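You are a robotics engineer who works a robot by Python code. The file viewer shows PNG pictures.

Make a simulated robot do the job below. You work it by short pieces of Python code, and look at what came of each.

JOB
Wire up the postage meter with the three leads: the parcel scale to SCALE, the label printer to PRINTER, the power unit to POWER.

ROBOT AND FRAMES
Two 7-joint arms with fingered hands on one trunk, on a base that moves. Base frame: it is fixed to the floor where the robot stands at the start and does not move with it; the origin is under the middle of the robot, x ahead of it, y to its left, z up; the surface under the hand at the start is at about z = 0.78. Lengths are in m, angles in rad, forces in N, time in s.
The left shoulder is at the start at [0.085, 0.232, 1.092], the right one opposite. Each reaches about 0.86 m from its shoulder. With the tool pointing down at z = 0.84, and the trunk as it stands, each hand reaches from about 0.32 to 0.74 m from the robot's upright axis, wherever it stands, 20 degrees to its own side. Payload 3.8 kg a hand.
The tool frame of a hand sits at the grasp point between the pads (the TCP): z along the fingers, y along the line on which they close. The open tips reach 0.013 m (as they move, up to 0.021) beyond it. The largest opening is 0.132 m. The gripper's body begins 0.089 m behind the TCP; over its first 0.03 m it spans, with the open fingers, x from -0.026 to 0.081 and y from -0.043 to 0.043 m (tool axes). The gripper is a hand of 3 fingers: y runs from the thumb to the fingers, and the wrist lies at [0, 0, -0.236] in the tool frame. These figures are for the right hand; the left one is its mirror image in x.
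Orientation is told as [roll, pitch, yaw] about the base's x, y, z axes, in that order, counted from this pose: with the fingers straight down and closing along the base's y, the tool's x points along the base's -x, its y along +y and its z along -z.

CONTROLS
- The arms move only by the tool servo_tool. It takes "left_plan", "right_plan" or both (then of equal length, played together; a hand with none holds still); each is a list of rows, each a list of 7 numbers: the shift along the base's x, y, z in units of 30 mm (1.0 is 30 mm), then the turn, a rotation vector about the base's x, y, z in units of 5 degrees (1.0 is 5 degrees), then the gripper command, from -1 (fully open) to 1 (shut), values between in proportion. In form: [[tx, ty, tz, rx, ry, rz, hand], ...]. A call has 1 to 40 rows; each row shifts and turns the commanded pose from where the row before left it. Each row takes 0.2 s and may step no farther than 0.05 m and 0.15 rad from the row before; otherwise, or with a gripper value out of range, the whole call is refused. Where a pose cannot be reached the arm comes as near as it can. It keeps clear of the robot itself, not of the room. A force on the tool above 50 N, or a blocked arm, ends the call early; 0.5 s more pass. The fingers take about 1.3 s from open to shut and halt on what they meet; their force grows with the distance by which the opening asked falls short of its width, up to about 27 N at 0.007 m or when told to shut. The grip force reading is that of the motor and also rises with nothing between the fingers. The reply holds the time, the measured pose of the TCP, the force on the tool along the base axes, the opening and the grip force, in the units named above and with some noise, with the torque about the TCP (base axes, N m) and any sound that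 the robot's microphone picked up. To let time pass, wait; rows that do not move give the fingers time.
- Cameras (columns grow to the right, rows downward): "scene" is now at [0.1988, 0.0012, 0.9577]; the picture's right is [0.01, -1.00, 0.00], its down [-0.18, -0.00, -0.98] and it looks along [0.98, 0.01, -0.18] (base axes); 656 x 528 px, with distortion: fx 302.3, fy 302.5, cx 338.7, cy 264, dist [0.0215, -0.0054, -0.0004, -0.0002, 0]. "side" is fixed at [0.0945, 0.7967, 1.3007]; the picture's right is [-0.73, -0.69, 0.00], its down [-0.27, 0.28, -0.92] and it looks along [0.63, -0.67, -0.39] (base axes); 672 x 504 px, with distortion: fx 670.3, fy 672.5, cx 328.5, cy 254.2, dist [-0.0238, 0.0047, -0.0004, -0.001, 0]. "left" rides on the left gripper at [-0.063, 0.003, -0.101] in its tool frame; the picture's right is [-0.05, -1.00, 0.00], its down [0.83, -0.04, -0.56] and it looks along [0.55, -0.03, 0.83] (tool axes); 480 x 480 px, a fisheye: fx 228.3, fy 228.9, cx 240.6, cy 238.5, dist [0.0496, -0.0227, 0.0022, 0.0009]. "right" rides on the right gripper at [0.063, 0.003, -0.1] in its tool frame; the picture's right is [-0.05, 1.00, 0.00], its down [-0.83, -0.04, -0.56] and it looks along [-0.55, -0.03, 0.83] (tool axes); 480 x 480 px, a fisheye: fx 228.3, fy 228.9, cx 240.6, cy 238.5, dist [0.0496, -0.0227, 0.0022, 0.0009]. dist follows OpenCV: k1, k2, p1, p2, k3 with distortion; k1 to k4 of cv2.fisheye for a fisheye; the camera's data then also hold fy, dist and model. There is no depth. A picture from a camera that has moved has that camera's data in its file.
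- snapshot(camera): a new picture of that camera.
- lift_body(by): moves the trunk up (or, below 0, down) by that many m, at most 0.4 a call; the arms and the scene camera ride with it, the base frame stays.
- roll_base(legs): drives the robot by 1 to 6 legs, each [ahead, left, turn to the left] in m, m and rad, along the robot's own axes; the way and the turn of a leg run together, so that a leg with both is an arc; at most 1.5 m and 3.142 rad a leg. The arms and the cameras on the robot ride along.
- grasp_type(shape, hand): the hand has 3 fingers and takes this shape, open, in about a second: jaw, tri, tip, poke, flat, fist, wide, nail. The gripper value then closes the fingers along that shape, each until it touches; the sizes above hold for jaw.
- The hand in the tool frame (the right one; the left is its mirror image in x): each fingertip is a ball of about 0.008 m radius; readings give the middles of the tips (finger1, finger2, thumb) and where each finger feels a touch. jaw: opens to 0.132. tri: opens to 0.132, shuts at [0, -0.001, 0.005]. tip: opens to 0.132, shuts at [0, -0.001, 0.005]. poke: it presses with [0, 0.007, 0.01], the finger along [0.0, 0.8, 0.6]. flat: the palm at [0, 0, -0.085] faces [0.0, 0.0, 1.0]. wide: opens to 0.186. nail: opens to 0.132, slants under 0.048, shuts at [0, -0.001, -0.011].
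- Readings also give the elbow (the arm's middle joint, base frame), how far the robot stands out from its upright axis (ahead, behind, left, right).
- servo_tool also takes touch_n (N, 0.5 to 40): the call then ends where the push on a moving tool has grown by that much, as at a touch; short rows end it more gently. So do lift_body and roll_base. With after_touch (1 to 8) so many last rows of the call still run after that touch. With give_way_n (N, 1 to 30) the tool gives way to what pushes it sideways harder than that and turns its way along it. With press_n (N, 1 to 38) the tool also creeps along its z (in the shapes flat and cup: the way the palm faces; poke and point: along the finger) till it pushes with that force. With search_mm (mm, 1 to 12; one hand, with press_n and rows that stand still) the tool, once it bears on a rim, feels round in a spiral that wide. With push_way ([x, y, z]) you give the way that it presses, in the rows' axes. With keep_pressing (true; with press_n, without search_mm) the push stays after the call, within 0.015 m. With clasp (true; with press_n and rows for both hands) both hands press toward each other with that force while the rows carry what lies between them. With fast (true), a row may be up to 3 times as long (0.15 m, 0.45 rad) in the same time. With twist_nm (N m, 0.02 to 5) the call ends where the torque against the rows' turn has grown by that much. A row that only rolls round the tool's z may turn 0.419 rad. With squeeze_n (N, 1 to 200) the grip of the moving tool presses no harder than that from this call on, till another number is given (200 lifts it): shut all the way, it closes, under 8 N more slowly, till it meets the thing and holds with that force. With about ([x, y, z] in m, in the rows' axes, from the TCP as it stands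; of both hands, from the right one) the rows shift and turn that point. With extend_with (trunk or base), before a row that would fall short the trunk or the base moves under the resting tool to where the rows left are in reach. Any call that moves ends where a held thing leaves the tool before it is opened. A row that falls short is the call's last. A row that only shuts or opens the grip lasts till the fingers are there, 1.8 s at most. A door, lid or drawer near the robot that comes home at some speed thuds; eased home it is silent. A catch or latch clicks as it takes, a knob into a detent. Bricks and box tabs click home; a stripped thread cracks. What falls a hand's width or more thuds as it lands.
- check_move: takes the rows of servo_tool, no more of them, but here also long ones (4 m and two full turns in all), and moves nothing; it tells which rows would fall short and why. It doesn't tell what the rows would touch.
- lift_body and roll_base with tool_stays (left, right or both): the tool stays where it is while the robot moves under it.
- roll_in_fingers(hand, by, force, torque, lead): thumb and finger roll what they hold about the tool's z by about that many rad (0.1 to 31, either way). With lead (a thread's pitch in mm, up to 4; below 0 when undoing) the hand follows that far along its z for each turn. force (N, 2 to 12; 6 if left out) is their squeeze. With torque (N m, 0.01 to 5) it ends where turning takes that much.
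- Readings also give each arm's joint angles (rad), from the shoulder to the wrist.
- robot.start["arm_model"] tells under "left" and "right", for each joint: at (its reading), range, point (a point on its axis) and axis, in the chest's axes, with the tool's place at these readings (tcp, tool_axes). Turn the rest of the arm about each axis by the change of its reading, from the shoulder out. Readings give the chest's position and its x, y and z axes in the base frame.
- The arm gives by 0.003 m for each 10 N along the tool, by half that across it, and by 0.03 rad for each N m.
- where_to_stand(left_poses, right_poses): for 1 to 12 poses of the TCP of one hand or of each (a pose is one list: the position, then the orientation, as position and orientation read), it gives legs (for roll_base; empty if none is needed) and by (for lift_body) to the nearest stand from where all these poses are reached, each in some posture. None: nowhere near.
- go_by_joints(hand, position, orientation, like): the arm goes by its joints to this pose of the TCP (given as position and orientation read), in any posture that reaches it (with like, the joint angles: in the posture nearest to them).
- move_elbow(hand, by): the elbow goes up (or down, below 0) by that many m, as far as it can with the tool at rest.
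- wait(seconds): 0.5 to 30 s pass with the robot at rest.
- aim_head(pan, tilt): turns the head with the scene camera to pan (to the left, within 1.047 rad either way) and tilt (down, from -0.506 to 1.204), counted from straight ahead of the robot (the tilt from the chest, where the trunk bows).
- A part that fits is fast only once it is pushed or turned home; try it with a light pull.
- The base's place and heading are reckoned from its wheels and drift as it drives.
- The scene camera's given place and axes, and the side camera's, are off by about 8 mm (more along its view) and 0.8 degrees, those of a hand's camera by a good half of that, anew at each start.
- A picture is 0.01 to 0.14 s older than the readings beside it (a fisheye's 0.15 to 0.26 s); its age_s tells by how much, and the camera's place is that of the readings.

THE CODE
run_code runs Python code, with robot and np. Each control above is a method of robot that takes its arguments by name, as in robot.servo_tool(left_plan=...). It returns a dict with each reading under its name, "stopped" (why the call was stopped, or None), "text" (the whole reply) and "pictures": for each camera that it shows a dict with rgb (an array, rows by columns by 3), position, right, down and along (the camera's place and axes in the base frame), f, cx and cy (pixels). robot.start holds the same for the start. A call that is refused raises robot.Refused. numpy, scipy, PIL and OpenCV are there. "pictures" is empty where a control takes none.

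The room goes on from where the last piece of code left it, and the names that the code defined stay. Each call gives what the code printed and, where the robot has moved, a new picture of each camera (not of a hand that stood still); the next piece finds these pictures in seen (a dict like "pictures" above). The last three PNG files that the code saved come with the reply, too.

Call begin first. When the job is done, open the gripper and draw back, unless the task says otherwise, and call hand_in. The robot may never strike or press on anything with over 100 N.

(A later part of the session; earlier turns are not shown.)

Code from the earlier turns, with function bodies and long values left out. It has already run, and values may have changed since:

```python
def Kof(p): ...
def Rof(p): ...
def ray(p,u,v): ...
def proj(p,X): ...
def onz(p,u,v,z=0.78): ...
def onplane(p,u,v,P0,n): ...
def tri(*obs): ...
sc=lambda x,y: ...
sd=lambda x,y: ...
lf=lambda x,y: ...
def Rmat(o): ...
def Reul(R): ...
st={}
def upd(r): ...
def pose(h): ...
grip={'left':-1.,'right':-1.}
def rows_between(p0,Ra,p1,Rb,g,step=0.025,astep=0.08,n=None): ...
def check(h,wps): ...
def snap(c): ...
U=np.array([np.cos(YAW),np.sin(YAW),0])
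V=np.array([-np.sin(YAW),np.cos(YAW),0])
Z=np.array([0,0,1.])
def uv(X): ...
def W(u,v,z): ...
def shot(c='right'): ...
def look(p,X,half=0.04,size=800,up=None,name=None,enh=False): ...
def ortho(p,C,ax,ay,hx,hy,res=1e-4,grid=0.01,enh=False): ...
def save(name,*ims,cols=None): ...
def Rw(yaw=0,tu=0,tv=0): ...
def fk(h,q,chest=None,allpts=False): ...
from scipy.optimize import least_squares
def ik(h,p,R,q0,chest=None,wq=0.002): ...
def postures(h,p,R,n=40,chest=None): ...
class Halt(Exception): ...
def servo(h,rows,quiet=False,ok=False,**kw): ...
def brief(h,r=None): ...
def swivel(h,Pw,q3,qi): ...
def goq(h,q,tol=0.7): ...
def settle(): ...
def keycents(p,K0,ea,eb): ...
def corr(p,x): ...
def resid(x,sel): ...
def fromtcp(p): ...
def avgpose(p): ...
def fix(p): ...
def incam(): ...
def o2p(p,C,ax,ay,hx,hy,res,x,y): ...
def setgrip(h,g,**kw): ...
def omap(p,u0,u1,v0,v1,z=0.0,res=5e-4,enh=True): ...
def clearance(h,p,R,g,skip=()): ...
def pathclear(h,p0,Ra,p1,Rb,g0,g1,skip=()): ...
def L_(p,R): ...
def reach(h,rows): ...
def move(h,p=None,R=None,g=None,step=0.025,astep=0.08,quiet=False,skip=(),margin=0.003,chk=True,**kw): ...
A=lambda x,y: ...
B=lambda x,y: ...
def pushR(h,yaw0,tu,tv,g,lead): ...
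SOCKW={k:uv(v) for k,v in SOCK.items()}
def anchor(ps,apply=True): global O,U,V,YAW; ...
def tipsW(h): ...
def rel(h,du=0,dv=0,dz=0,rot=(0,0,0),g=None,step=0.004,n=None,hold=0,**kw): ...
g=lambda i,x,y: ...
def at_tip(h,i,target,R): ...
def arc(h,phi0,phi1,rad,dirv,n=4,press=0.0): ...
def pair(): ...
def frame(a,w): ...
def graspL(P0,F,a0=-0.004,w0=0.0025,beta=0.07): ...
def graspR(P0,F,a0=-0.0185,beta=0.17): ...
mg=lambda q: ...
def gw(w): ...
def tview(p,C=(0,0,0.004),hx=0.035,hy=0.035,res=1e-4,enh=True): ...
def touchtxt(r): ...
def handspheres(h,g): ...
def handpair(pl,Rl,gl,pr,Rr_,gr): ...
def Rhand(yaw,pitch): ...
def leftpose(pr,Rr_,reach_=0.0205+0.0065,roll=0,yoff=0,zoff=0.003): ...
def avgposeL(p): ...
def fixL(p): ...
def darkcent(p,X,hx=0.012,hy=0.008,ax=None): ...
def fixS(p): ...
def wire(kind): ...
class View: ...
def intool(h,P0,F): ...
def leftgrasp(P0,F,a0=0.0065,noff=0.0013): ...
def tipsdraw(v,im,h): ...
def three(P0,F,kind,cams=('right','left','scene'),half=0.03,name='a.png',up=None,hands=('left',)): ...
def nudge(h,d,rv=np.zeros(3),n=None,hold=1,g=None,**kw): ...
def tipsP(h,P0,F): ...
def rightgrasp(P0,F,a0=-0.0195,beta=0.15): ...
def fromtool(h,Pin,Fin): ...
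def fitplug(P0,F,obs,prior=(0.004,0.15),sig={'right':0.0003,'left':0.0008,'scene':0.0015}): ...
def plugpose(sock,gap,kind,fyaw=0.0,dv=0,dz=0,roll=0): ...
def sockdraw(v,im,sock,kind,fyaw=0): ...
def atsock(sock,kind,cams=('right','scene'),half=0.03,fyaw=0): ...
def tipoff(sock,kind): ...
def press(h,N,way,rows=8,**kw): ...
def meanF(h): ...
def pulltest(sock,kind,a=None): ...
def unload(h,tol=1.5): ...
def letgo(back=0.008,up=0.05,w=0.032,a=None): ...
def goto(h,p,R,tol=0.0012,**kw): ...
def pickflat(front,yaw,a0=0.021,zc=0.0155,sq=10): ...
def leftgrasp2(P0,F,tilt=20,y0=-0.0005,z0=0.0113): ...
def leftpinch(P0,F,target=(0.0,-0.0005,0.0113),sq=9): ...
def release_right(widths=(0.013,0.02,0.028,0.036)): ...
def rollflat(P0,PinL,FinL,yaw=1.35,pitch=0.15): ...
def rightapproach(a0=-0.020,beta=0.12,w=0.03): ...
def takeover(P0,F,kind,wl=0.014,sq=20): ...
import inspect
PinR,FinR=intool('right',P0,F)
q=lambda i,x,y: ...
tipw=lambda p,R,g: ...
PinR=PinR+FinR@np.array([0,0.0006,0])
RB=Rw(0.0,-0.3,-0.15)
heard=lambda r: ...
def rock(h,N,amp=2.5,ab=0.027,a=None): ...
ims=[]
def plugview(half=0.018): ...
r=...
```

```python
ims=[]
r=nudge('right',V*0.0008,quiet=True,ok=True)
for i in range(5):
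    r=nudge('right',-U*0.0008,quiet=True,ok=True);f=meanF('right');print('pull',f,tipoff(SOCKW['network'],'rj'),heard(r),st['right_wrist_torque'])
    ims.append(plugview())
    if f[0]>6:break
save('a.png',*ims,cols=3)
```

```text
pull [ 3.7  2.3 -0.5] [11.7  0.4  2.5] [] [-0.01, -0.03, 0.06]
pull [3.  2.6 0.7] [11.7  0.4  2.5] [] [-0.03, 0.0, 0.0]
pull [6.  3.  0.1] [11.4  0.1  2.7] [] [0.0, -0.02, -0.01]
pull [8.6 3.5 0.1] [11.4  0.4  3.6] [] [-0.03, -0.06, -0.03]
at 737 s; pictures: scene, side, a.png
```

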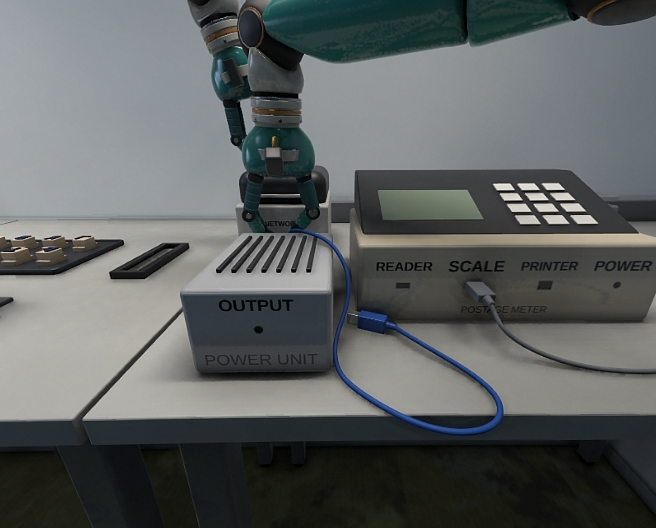

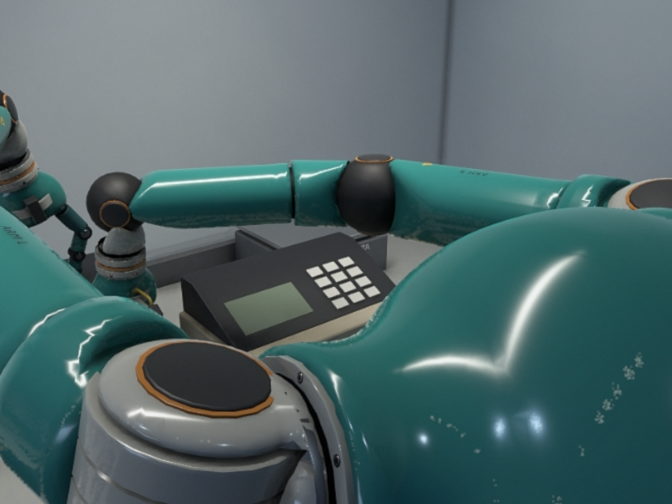

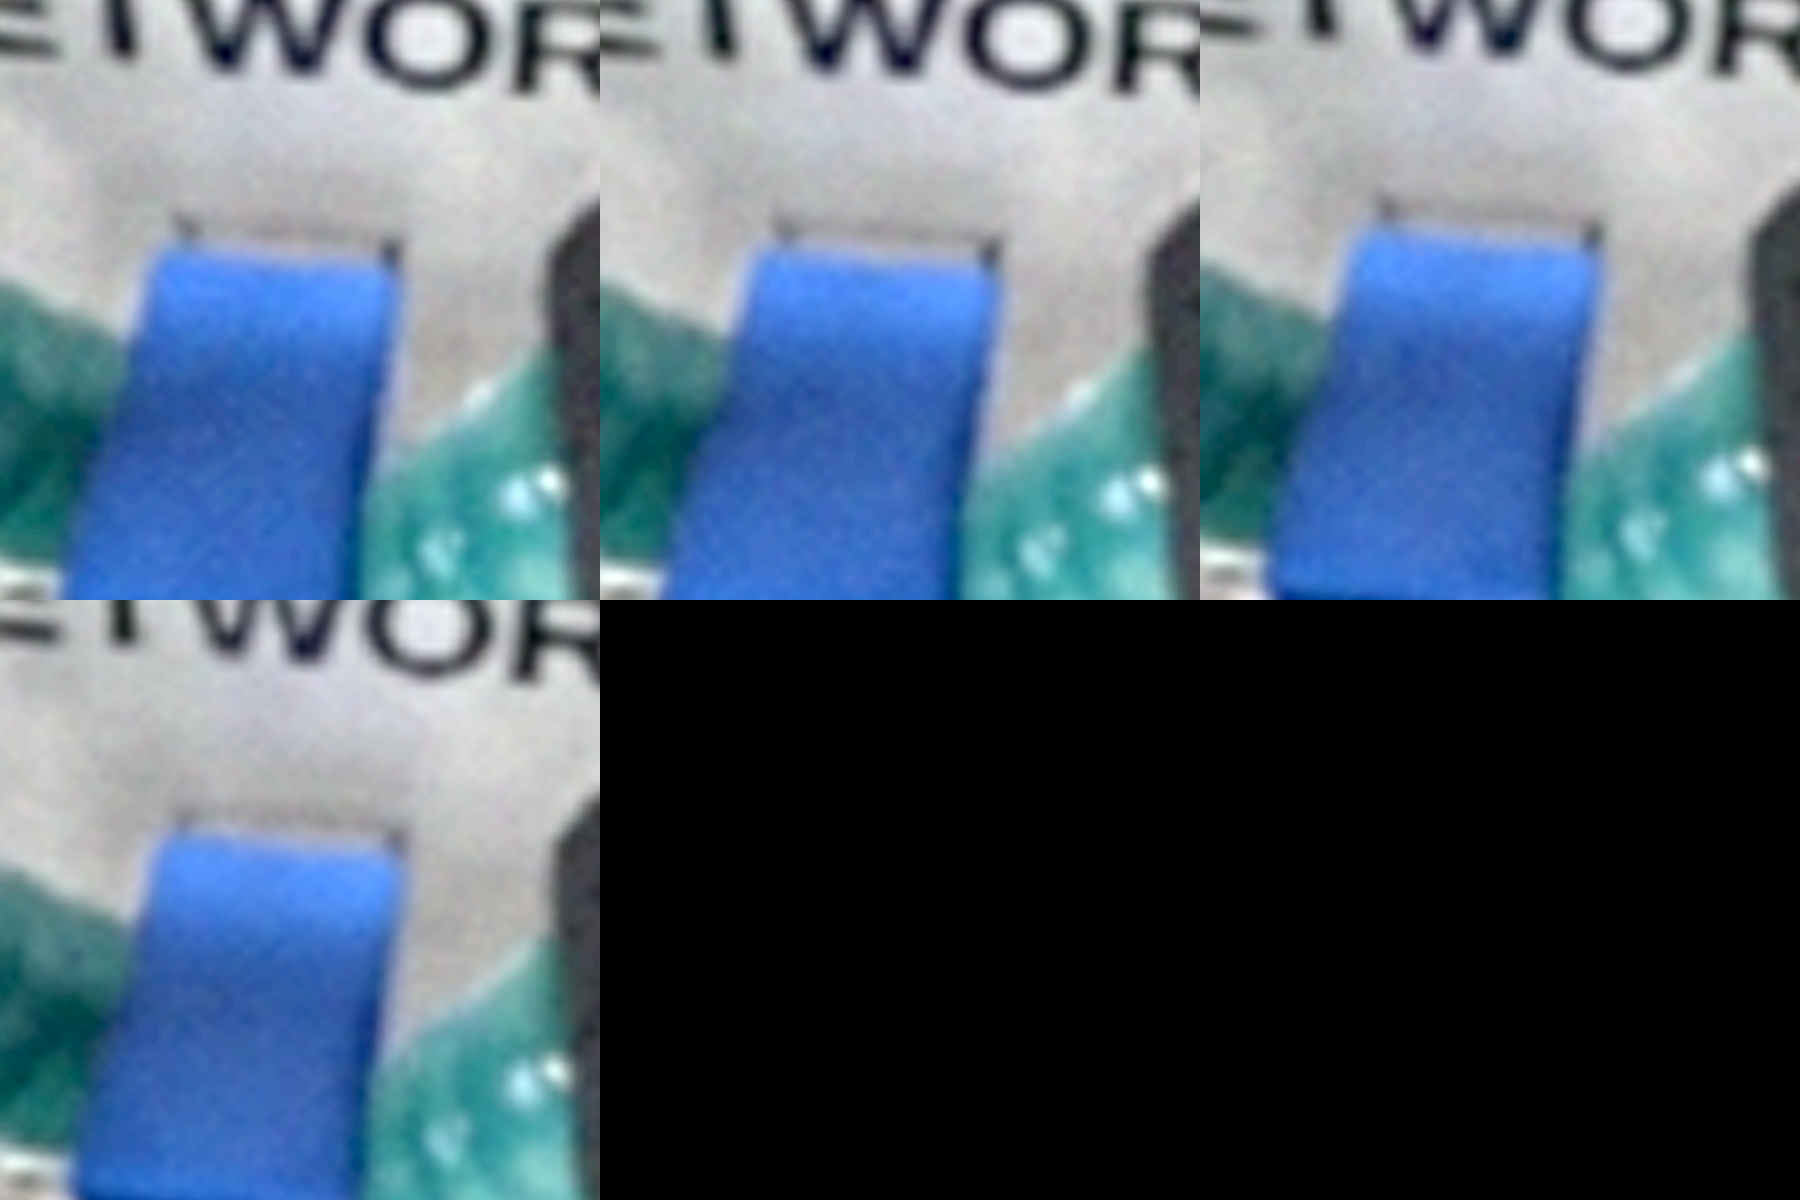

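```python
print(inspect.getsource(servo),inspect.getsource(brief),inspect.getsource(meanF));print([k for k in st], st.get('heard'))
r=press('right',8,U,rows=5)
r=nudge('right',V*0.0008,quiet=True,ok=True)
r=letgo(back=0.008,up=0.05,w=0.032)
r=nudge('left',Z*0.04,n=5,ok=True)
pa=fix(shot())
```

```text
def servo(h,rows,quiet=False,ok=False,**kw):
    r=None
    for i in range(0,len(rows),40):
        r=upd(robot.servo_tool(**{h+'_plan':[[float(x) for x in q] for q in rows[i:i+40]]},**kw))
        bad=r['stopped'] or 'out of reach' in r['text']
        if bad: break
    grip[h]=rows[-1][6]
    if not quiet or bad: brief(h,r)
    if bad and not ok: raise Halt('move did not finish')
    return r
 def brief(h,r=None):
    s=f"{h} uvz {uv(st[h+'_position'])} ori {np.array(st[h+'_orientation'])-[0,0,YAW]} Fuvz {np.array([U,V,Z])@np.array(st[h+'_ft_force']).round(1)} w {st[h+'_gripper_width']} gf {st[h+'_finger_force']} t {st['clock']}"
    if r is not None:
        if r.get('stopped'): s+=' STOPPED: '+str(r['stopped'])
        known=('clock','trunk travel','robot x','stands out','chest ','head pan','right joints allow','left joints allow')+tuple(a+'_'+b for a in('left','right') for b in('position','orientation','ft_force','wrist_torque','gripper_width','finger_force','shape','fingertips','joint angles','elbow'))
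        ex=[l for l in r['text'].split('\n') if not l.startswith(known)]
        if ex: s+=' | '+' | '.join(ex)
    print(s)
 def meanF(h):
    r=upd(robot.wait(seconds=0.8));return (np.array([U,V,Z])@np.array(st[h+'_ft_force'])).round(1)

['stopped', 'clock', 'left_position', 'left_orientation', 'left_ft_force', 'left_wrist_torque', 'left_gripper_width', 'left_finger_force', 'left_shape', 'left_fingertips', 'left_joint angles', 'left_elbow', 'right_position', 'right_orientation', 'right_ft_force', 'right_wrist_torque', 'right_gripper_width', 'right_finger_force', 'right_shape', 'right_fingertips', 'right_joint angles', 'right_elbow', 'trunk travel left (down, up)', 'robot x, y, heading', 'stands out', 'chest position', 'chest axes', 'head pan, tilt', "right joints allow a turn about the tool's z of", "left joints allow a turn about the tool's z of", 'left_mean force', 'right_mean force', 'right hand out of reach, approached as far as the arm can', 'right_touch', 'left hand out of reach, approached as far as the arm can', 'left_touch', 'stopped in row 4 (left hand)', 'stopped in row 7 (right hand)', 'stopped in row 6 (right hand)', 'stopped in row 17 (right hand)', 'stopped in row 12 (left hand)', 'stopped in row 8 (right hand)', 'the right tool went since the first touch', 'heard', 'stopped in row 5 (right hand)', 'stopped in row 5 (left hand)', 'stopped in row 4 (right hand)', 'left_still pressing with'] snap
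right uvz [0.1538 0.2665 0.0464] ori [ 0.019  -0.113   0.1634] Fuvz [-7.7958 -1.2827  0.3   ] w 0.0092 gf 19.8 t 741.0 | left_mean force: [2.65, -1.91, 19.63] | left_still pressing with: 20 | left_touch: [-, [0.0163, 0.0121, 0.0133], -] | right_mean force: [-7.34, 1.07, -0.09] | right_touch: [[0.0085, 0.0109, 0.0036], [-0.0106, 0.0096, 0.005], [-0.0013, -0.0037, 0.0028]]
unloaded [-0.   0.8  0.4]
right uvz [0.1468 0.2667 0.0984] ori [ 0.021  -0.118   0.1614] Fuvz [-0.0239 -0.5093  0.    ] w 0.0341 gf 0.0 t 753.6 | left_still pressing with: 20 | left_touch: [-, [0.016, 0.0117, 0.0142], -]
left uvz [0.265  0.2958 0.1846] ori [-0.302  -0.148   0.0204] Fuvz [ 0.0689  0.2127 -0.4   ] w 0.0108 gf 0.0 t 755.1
at 755 s; pictures: scene, right, left, side
```

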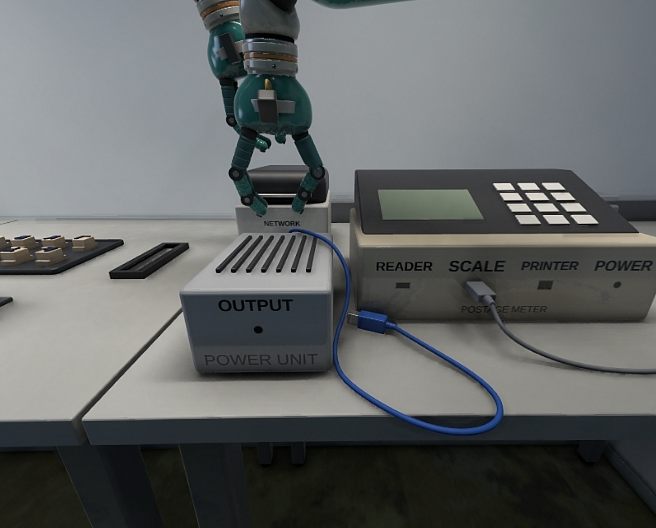

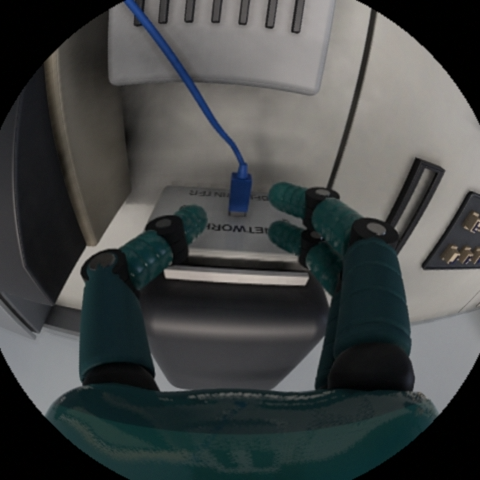

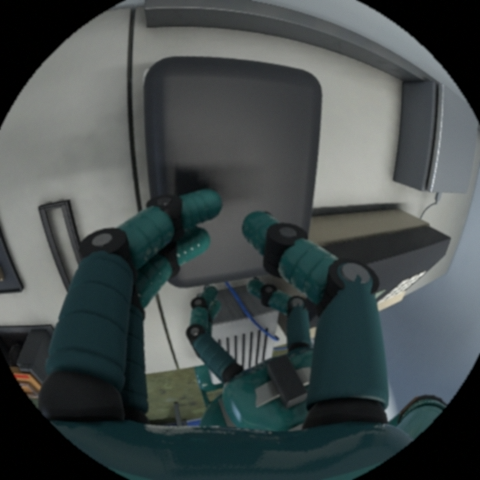

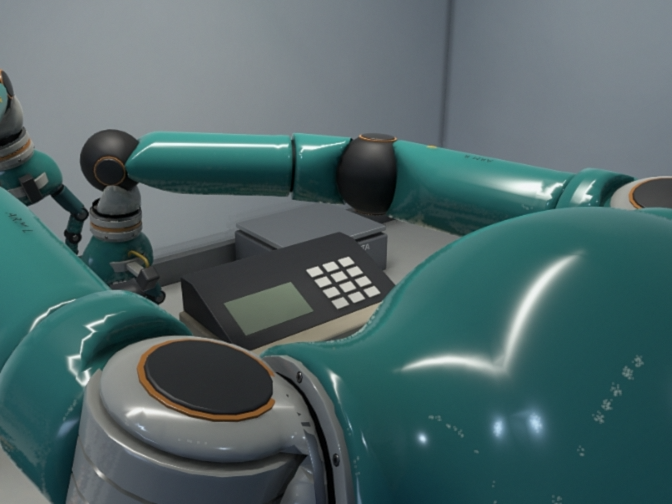

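```python
SOUNDS=[]
def upd(r):
    for k,v in r.items():
        if k not in('pictures','text'): st[k]=v
    if 'heard' in r['text']:
        SOUNDS.append((r.get('clock'),r.get('heard')));print('>>> HEARD',r.get('heard'),r.get('clock'))
    return r
r=move('left',W(0.2,0.42,0.30),Rw(0,-0.3,-0.1))
r=move('left',W(0.08,0.47,0.36),Rw(0,-0.2,0),quiet=True)
ps=[pa]
for p_,R_ in [(W(0.10,0.268,0.13),Rw(0.0)),(W(0.12,0.25,0.125),Rw(0.9,0,-0.1)),(W(0.135,0.26,0.17),Rw(0.0,0,0.45))]:
    try:
        r=move('right',p_,R_,step=0.012,quiet=True);settle();ps.append(fix(shot()))
    except Halt as e: print(e)
C=W(0.178,0.27,0.043)
save('a.png',*[View(p,C,half=0.035,up=Z).im for p in ps],cols=2)
print([uv(p['position']) for p in ps])
```

```text
left uvz [0.2008 0.4192 0.299 ] ori [-0.3    -0.097   0.0154] Fuvz [-0.3895 -0.767  -0.1   ] w 0.0103 gf 0.0 t 757.2
right hand would fall short: row 8, 9, 10, 11, 12, 13, 14 (row 8: the arm is stretched; short by 0.004 m and 0.07 rad; no clear posture reaches the last pose from here; it does with the base 0.2 m ahead and 0.0 to the left; it does with the tool turned by [0.279, -0.419, -0.157] rad about the base axes; with extend_with the robot looks for a place from which the rows are in reach)
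right fingertips at the last pose, as now bent (base frame): [[0.786, 0.463, 0.952], [0.807, 0.46, 0.941], [0.789, 0.413, 0.947]]
[array([0.0775, 0.2588, 0.1933]), array([0.0404, 0.2722, 0.2346]), array([0.0685, 0.2071, 0.2235])]
at 765 s; pictures: scene, right, left, side, a.png
```

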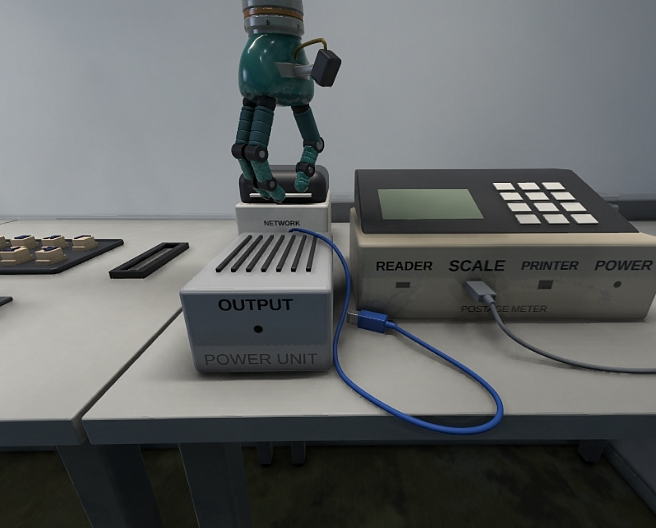

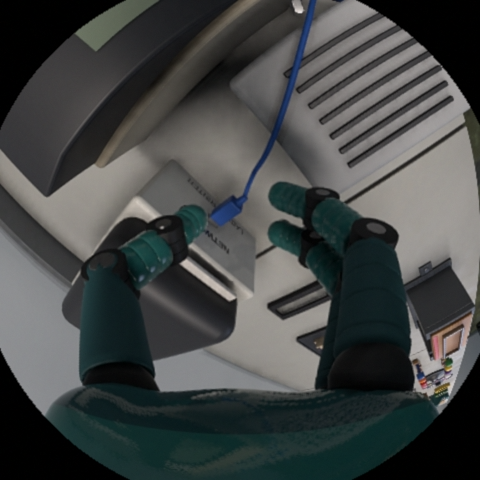

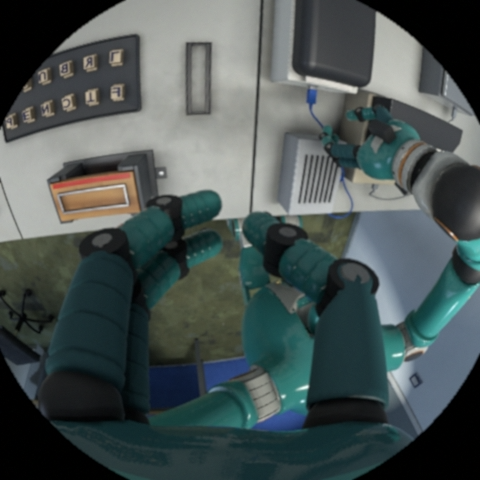

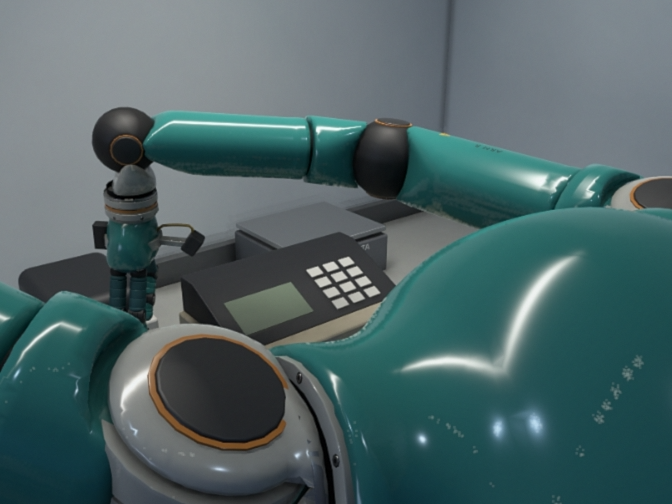

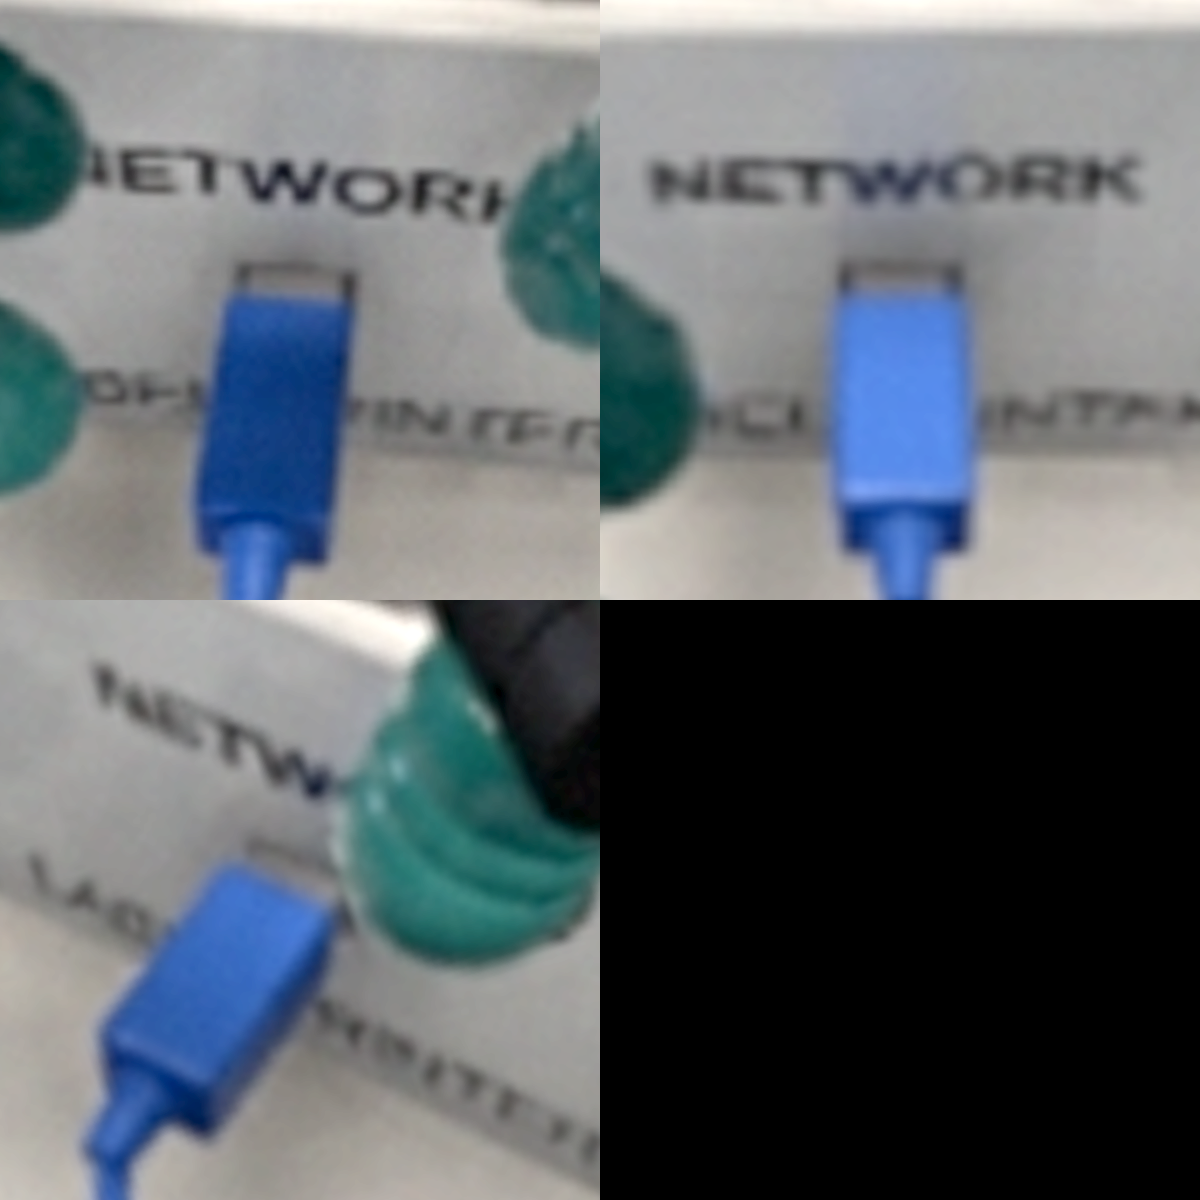

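```python
vs=[View(p,C,half=0.035,up=Z) for p in ps]
F0=frame(U,V);P0=W(0.175,0.27,0.042)
obs=[(vs[0],(0,7.5,6),(224,295)),(vs[0],(0,-7.5,6),(353,301)),(vs[0],(-26,7.5,6),(197,510)),(vs[0],(-26,-7.5,6),(333,519)),(vs[0],(-26,-7.5,-6),(328,561)),(vs[0],(-26,7.5,-6),(198,551)),
(vs[1],(0,7.5,6),(237,295)),(vs[1],(0,-7.5,6),(368,294)),(vs[1],(-26,7.5,6),(237,501)),(vs[1],(-26,-7.5,6),(373,503)),(vs[1],(-26,-7.5,-6),(370,550)),(vs[1],(-26,7.5,-6),(239,550)),
(vs[2],(0,7.5,6),(230,259)),(vs[2],(0,-7.5,6),(334,308)),(vs[2],(-26,7.5,6),(100,443)),(vs[2],(-26,-7.5,6),(207,495)),(vs[2],(-26,-7.5,-6),(212,536))]
P0,F=fitplug(P0,F0,obs,sig={'right':0.0007,'left':0.0008,'scene':0.0015})
print(uv(P0),(np.array([U,V,Z])@F).round(3))
for k,(x,y) in enumerate([(297,263),(301,262),(298,262)]):
    # where the ray through the socket's upper edge meets z=0.0455
    v=vs[k]
    s=least_squares(lambda q:v.px(W(q[0],q[1],0.0455))[0]-np.array([x,y]),[0.18,0.27],x_scale=0.001);print(s.x)
save('a.png',*[v.drawn(P0,F,'rj') for v in vs])
```

```text
fit shift [0.4 0.8 0. ] turn a,w,n [ 0.3 -4.4  0. ] view offs [-0.   0.4  0.9 -0.1 -0.5 -0.8] res mm [-0.  -0.2  0.3  0.6 -0.8 -0.4 -0.   0.3  0.3  0.1 -0.1 -0.4 -0.2  0.1 -0.1  0.1 -0.2  0.3  0.3 -0.2  0.2 -0.2 -0.2 -0.  -1.2 -0.2 -0.   0.4 -0.3 -0.9  1.
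  0.1  1.2  0.6]
[0.1754 0.2708 0.042 ] [[ 0.997 -0.001 -0.076]
 [ 0.     1.    -0.006]
 [ 0.076  0.006  0.997]]
[0.1814 0.2707]
[0.1816 0.2698]
[0.181  0.2719]
at 765 s; pictures: a.png
```

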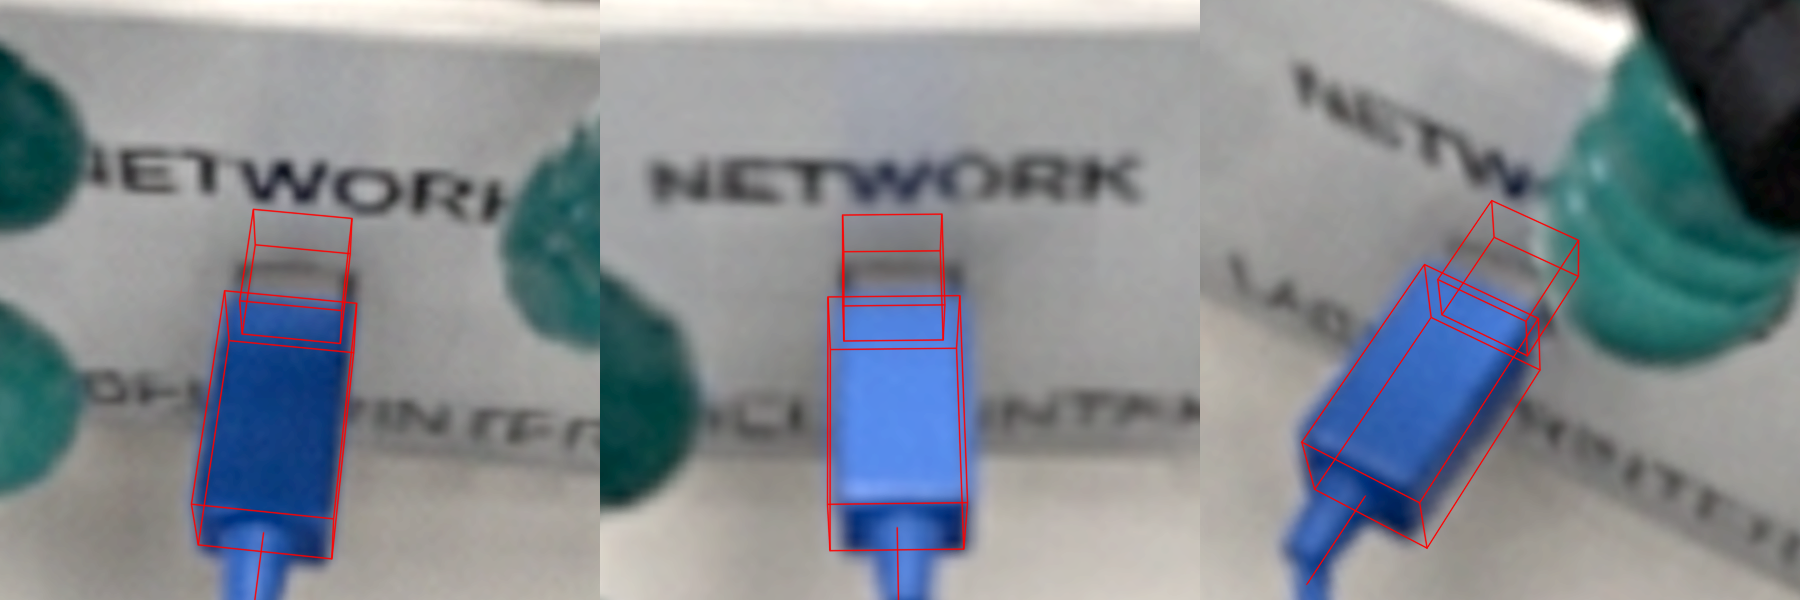

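```python
SOCKW['network']=np.array([0.1812,0.2708,0.0418])
Rt=frame(U,V)@FinR.T;Pt=W(0.1754,0.2708,0.042)-Rt@PinR
print(uv(Pt))
r=move('right',Pt+Z*0.08-U*0.015,Rt,step=0.012,quiet=True)
r=move('right',Pt+Z*0.025-U*0.003,Rt,step=0.008,quiet=True)
r=goto('right',Pt,Rt,step=0.003,touch_n=3,ok=True)
r=move('left',W(0.2,0.38,0.27),RB,g=0.85,quiet=True)
r=goto('left',W(0.265,0.295,0.168),RB,step=0.012)
r=nudge('left',-Z*0.02,n=8,touch_n=3,ok=True)
r=press('left',18,-Z,rows=8,keep_pressing=True)
vs=atsock(SOCKW['network'],'rj',cams=('right',),half=0.035)
```

```text
[0.1544 0.2669 0.0447]
right uvz [0.1545 0.2662 0.0446] ori [ 0.028  -0.133   0.1574] Fuvz [-0.5633 -0.2877 -0.6   ] w 0.0341 gf 0.0 t 771.8
left uvz [0.2643 0.2952 0.1684] ori [-0.304  -0.146   0.0204] Fuvz [ 0.2127 -0.0689  1.1   ] w 0.0103 gf 0.1 t 778.1 | left_mean force: [0.02, -0.13, -0.06] | right_mean force: [-0.21, 0.0, 0.1]
left uvz [0.2648 0.2958 0.1568] ori [-0.304  -0.146   0.0204] Fuvz [-0.7071 -0.006   1.5   ] w 0.0104 gf 0.1 t 780.0 STOPPED: stopped in row 7 (left hand): the force on the tool changed by as much as was asked; the commanded pose now lies on the row's line, as far along as the tool got | left_touch: [-, [0.016, 0.0111, 0.0139], -] | stopped in row 7 (left hand): the force on the tool changed by as much as was asked; the commanded pose now lies on the row's line, as far along as the tool got
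left uvz [0.2657 0.2963 0.1556] ori [-0.306  -0.151   0.0244] Fuvz [ 1.2073  2.7115 20.4   ] w 0.0098 gf 0.1 t 782.1 | left_mean force: [1.64, 3.58, 14.54] | left_still pressing with: 18 | left_touch: [[-0.007, 0.0124, 0.0141], [0.0162, 0.0079, 0.0135], -] | right_mean force: [0.19, 0.08, 0.09]
tip - socket (u,v,z) mm [ 6.1 -0.4  0.8]
at 782 s; pictures: scene, right, left, side, a.png
```

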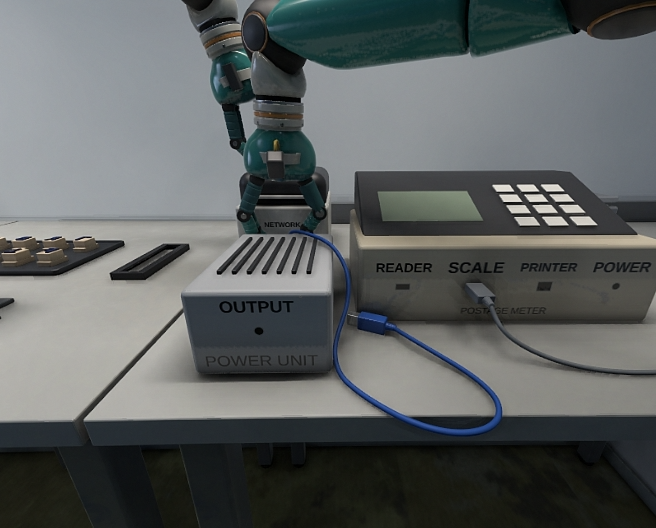

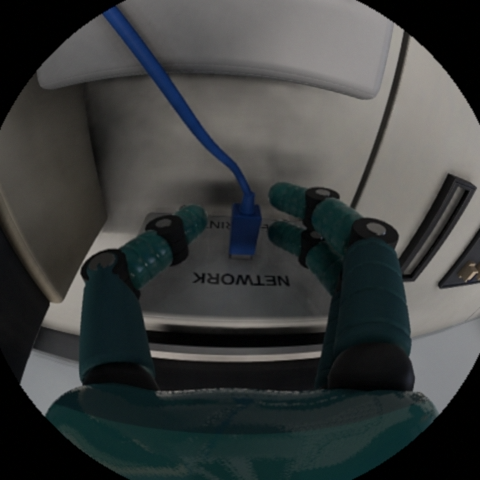

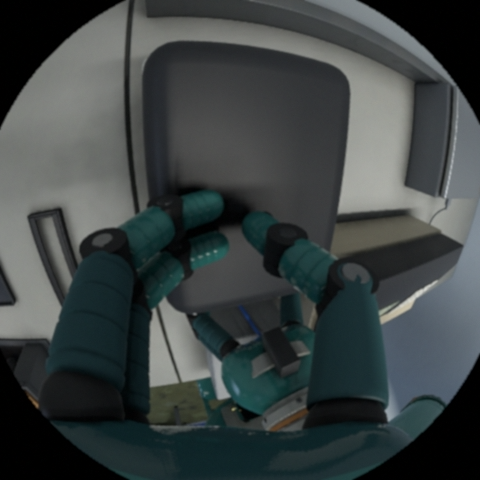

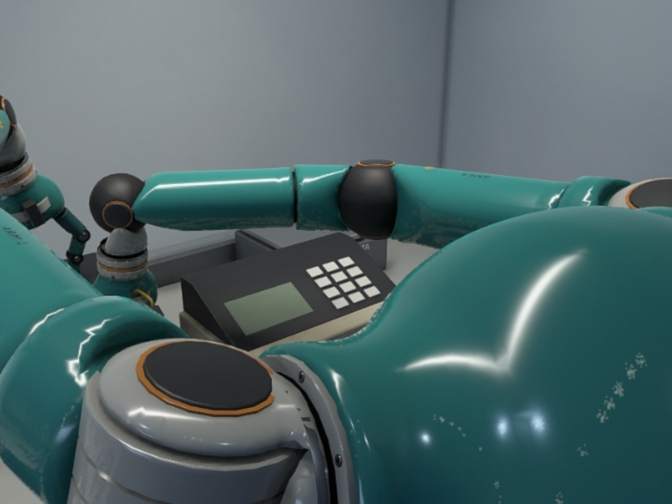

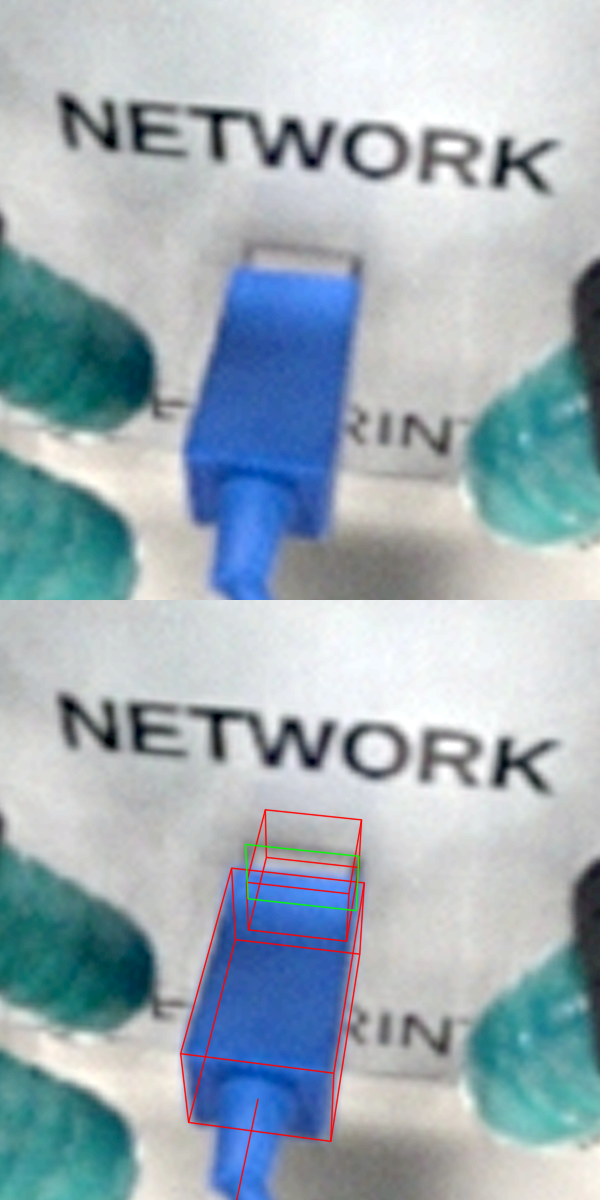

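```python
def wrench(h='right',sec=1.0):
    fs=[];ts=[]
    for i in range(3):
        r=upd(robot.wait(seconds=0.5));fs.append(st[h+'_ft_force']);ts.append(st[h+'_wrist_torque'])
    B=np.array([U,V,Z]);f=B@np.mean(fs,0);t=B@np.mean(ts,0)
    P0,F=fromtool('right',PinR,FinR);c=B@(P0+F[:,0]*0.008-pose('right')[0])
    return f.round(1),(t-np.cross(c,f)).round(3)
print('free',wrench())
r=setgrip('right',1.0,squeeze_n=10);r=nudge('right',[0,0,0],hold=3)
print('gripped',wrench());ims=[plugview()]
for i in range(3):
    f,t=wrench()
    if abs(f[1])<0.8 and abs(f[2])<0.8:break
    nudge('right',(V*f[1]+Z*f[2]+U*f[0])*0.0004,quiet=True,ok=True)
print('nulled',wrench());ims.append(plugview())
for i in range(3):
    nudge('right',-U*0.001,quiet=True,ok=True);f,t=wrench();print('pull',f,t,tipoff(SOCKW['network'],'rj'));ims.append(plugview())
save('a.png',*ims,cols=3)
```

```text
free (array([-0.1,  0.5, -0.4]), array([ 0.009, -0.003, -0.014]))
right uvz [0.1537 0.2664 0.0454] ori [ 0.038  -0.126   0.1534] Fuvz [-1.4651  0.9916  0.2   ] w 0.0118 gf 10.4 t 786.9 | left_mean force: [2.75, -1.86, 18.49] | left_still pressing with: 18 | left_touch: [-, [0.0155, 0.0119, 0.0144], -] | right_mean force: [-1.35, 1.09, -0.22] | right_touch: [[0.0064, 0.0114, 0.0061], [-0.0105, 0.0091, 0.0054], [-0.0006, -0.0056, 0.0031]]
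gripped (array([-2.2,  1. , -0.2]), array([0.012, 0.009, 0.039]))
nulled (array([2. , 0.6, 0.1]), array([-0.001,  0.004,  0.017]))
pull [ 1.9  0.4 -0.3] [-0.012 -0.032  0.011] [4.6 0.5 0.6]
pull [2.7 0.8 0.4] [-0.01   0.015 -0.006] [ 5.1 -0.4  1. ]
pull [2.6 0.6 0.8] [ 0.009 -0.015 -0.005] [2.9 0.1 0.3]
at 802 s; pictures: scene, right, left, side, a.png
```

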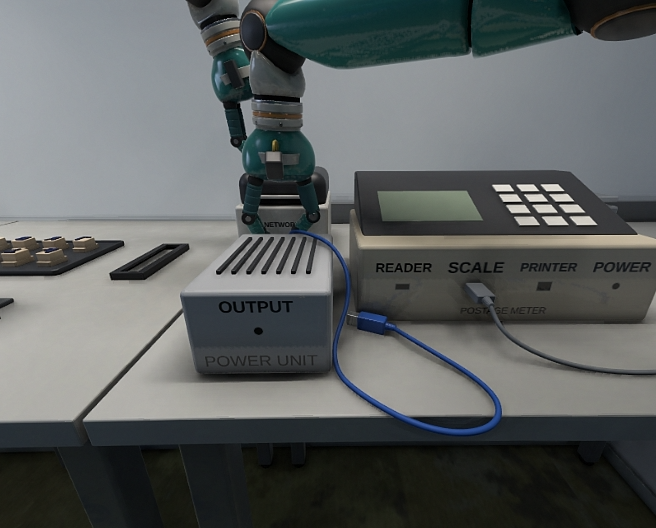

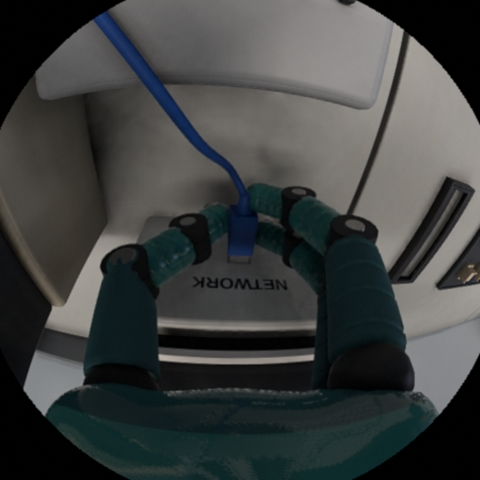

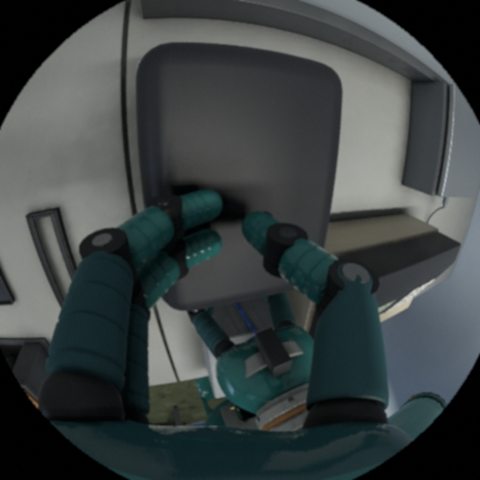

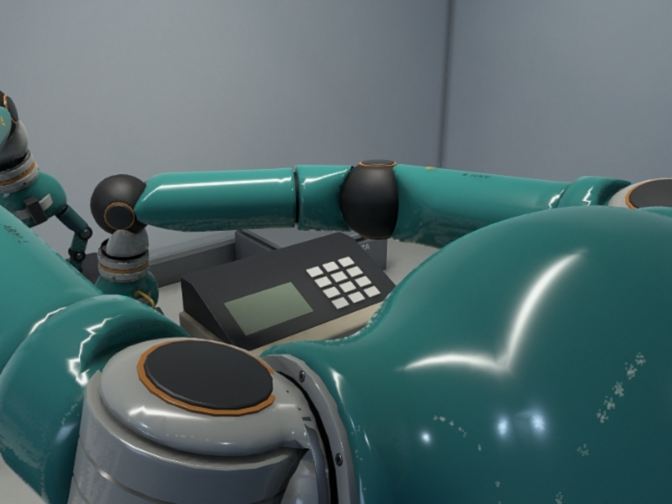

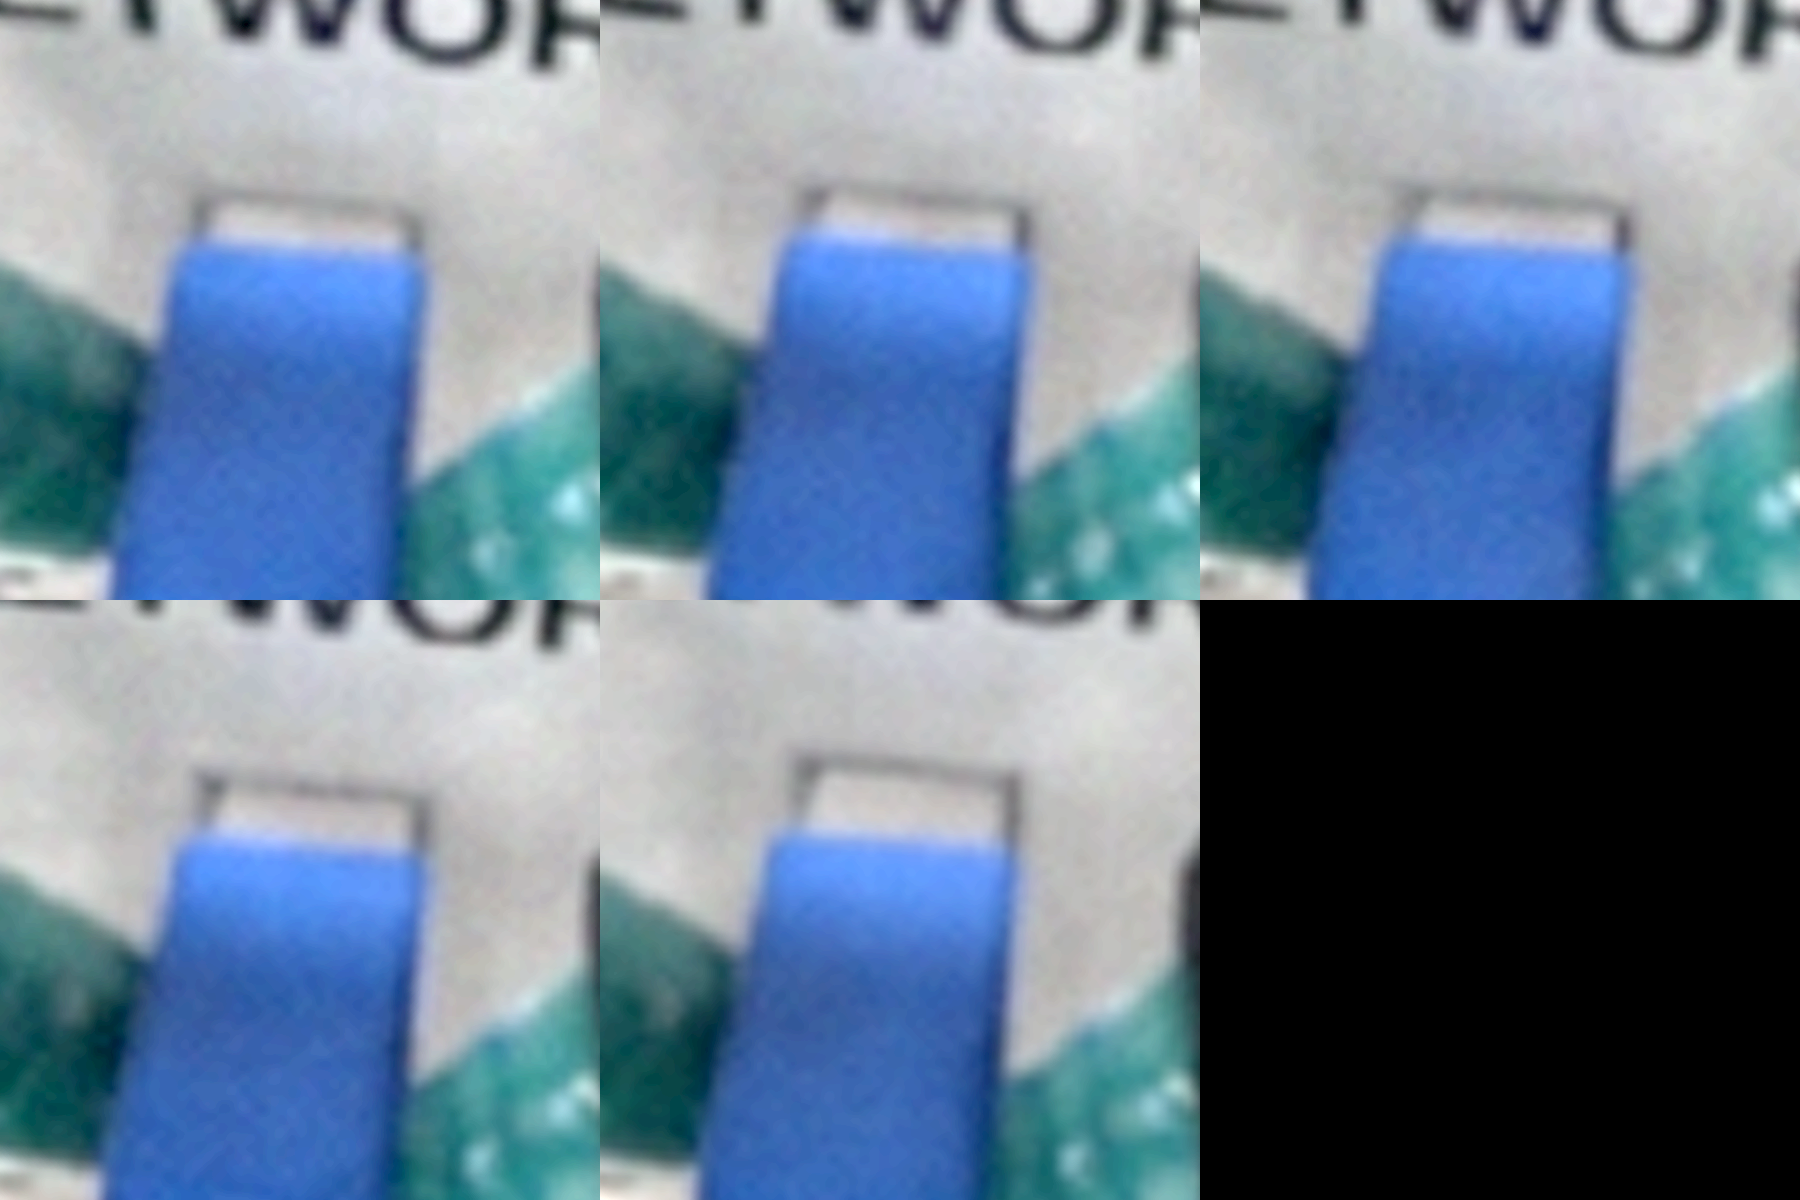

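```python
def feed(n,step=0.0012,fmax=16,sock='network',kind='rj',show=True):
    ims=[];f,t=wrench()
    for i in range(n):
        # a shift of the TCP sideways changes the moment about the slot by about 0.03 m times the force
        dv=np.clip(-t[2]/0.03*0.00035,-0.0008,0.0008) if abs(t[2])>0.02 else 0
        dz=np.clip(t[1]/0.03*0.00035,-0.0008,0.0008) if abs(t[1])>0.02 else 0
        du=step if f[0]>-fmax else 0
        k=len(SOUNDS)
        nudge('right',U*du+V*dv+Z*dz,quiet=True,ok=True);f,t=wrench()
        print(i,'step',np.round([du*1e3,dv*1e3,dz*1e3],1),'F',f,'M',t,tipoff(SOCKW[sock],kind));ims.append(plugview())
        if len(SOUNDS)>k:break
    if show: save('a.png',*ims[-6:],cols=3)
r=setgrip('right',1.0,squeeze_n=14)
feed(8)
```

```text
0 step [1.2 0.3 0. ] F [-2.2 -0.3  1.4] M [-0.028  0.011 -0.009] [ 3.7 -0.  -0.2]
1 step [1.2 0.  0. ] F [-3.   0.2  0.7] M [ 0.02  -0.008  0.024] [ 3.5  0.2 -0.1]
2 step [ 1.2 -0.3  0. ] F [-4.3  0.   0.6] M [-0.008  0.023 -0.021] [ 5.8 -0.2  0.2]
3 step [1.2 0.2 0.3] F [-6.  -0.4 -0.5] M [-0.    -0.009  0.002] [4.8 0.5 1.4]
4 step [1.2 0.  0. ] F [-7.3 -1.   0.9] M [ 0.005 -0.012  0.021] [5.2 1.7 0.9]
5 step [ 1.2 -0.2  0. ] F [-8.2 -0.9  0.2] M [-0.015  0.004  0.011] [5.5 1.6 0.7]
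6 step [1.2 0.  0. ] F [-9.9 -0.7  1.1] M [0.028 0.027 0.017] [6.4 0.6 0.3]
7 step [1.2 0.  0.3] F [-10.7  -1.2   1.2] M [-0.007 -0.005  0.018] [6.7 0.7 0.2]
at 822 s; pictures: scene, right, side, a.png
```

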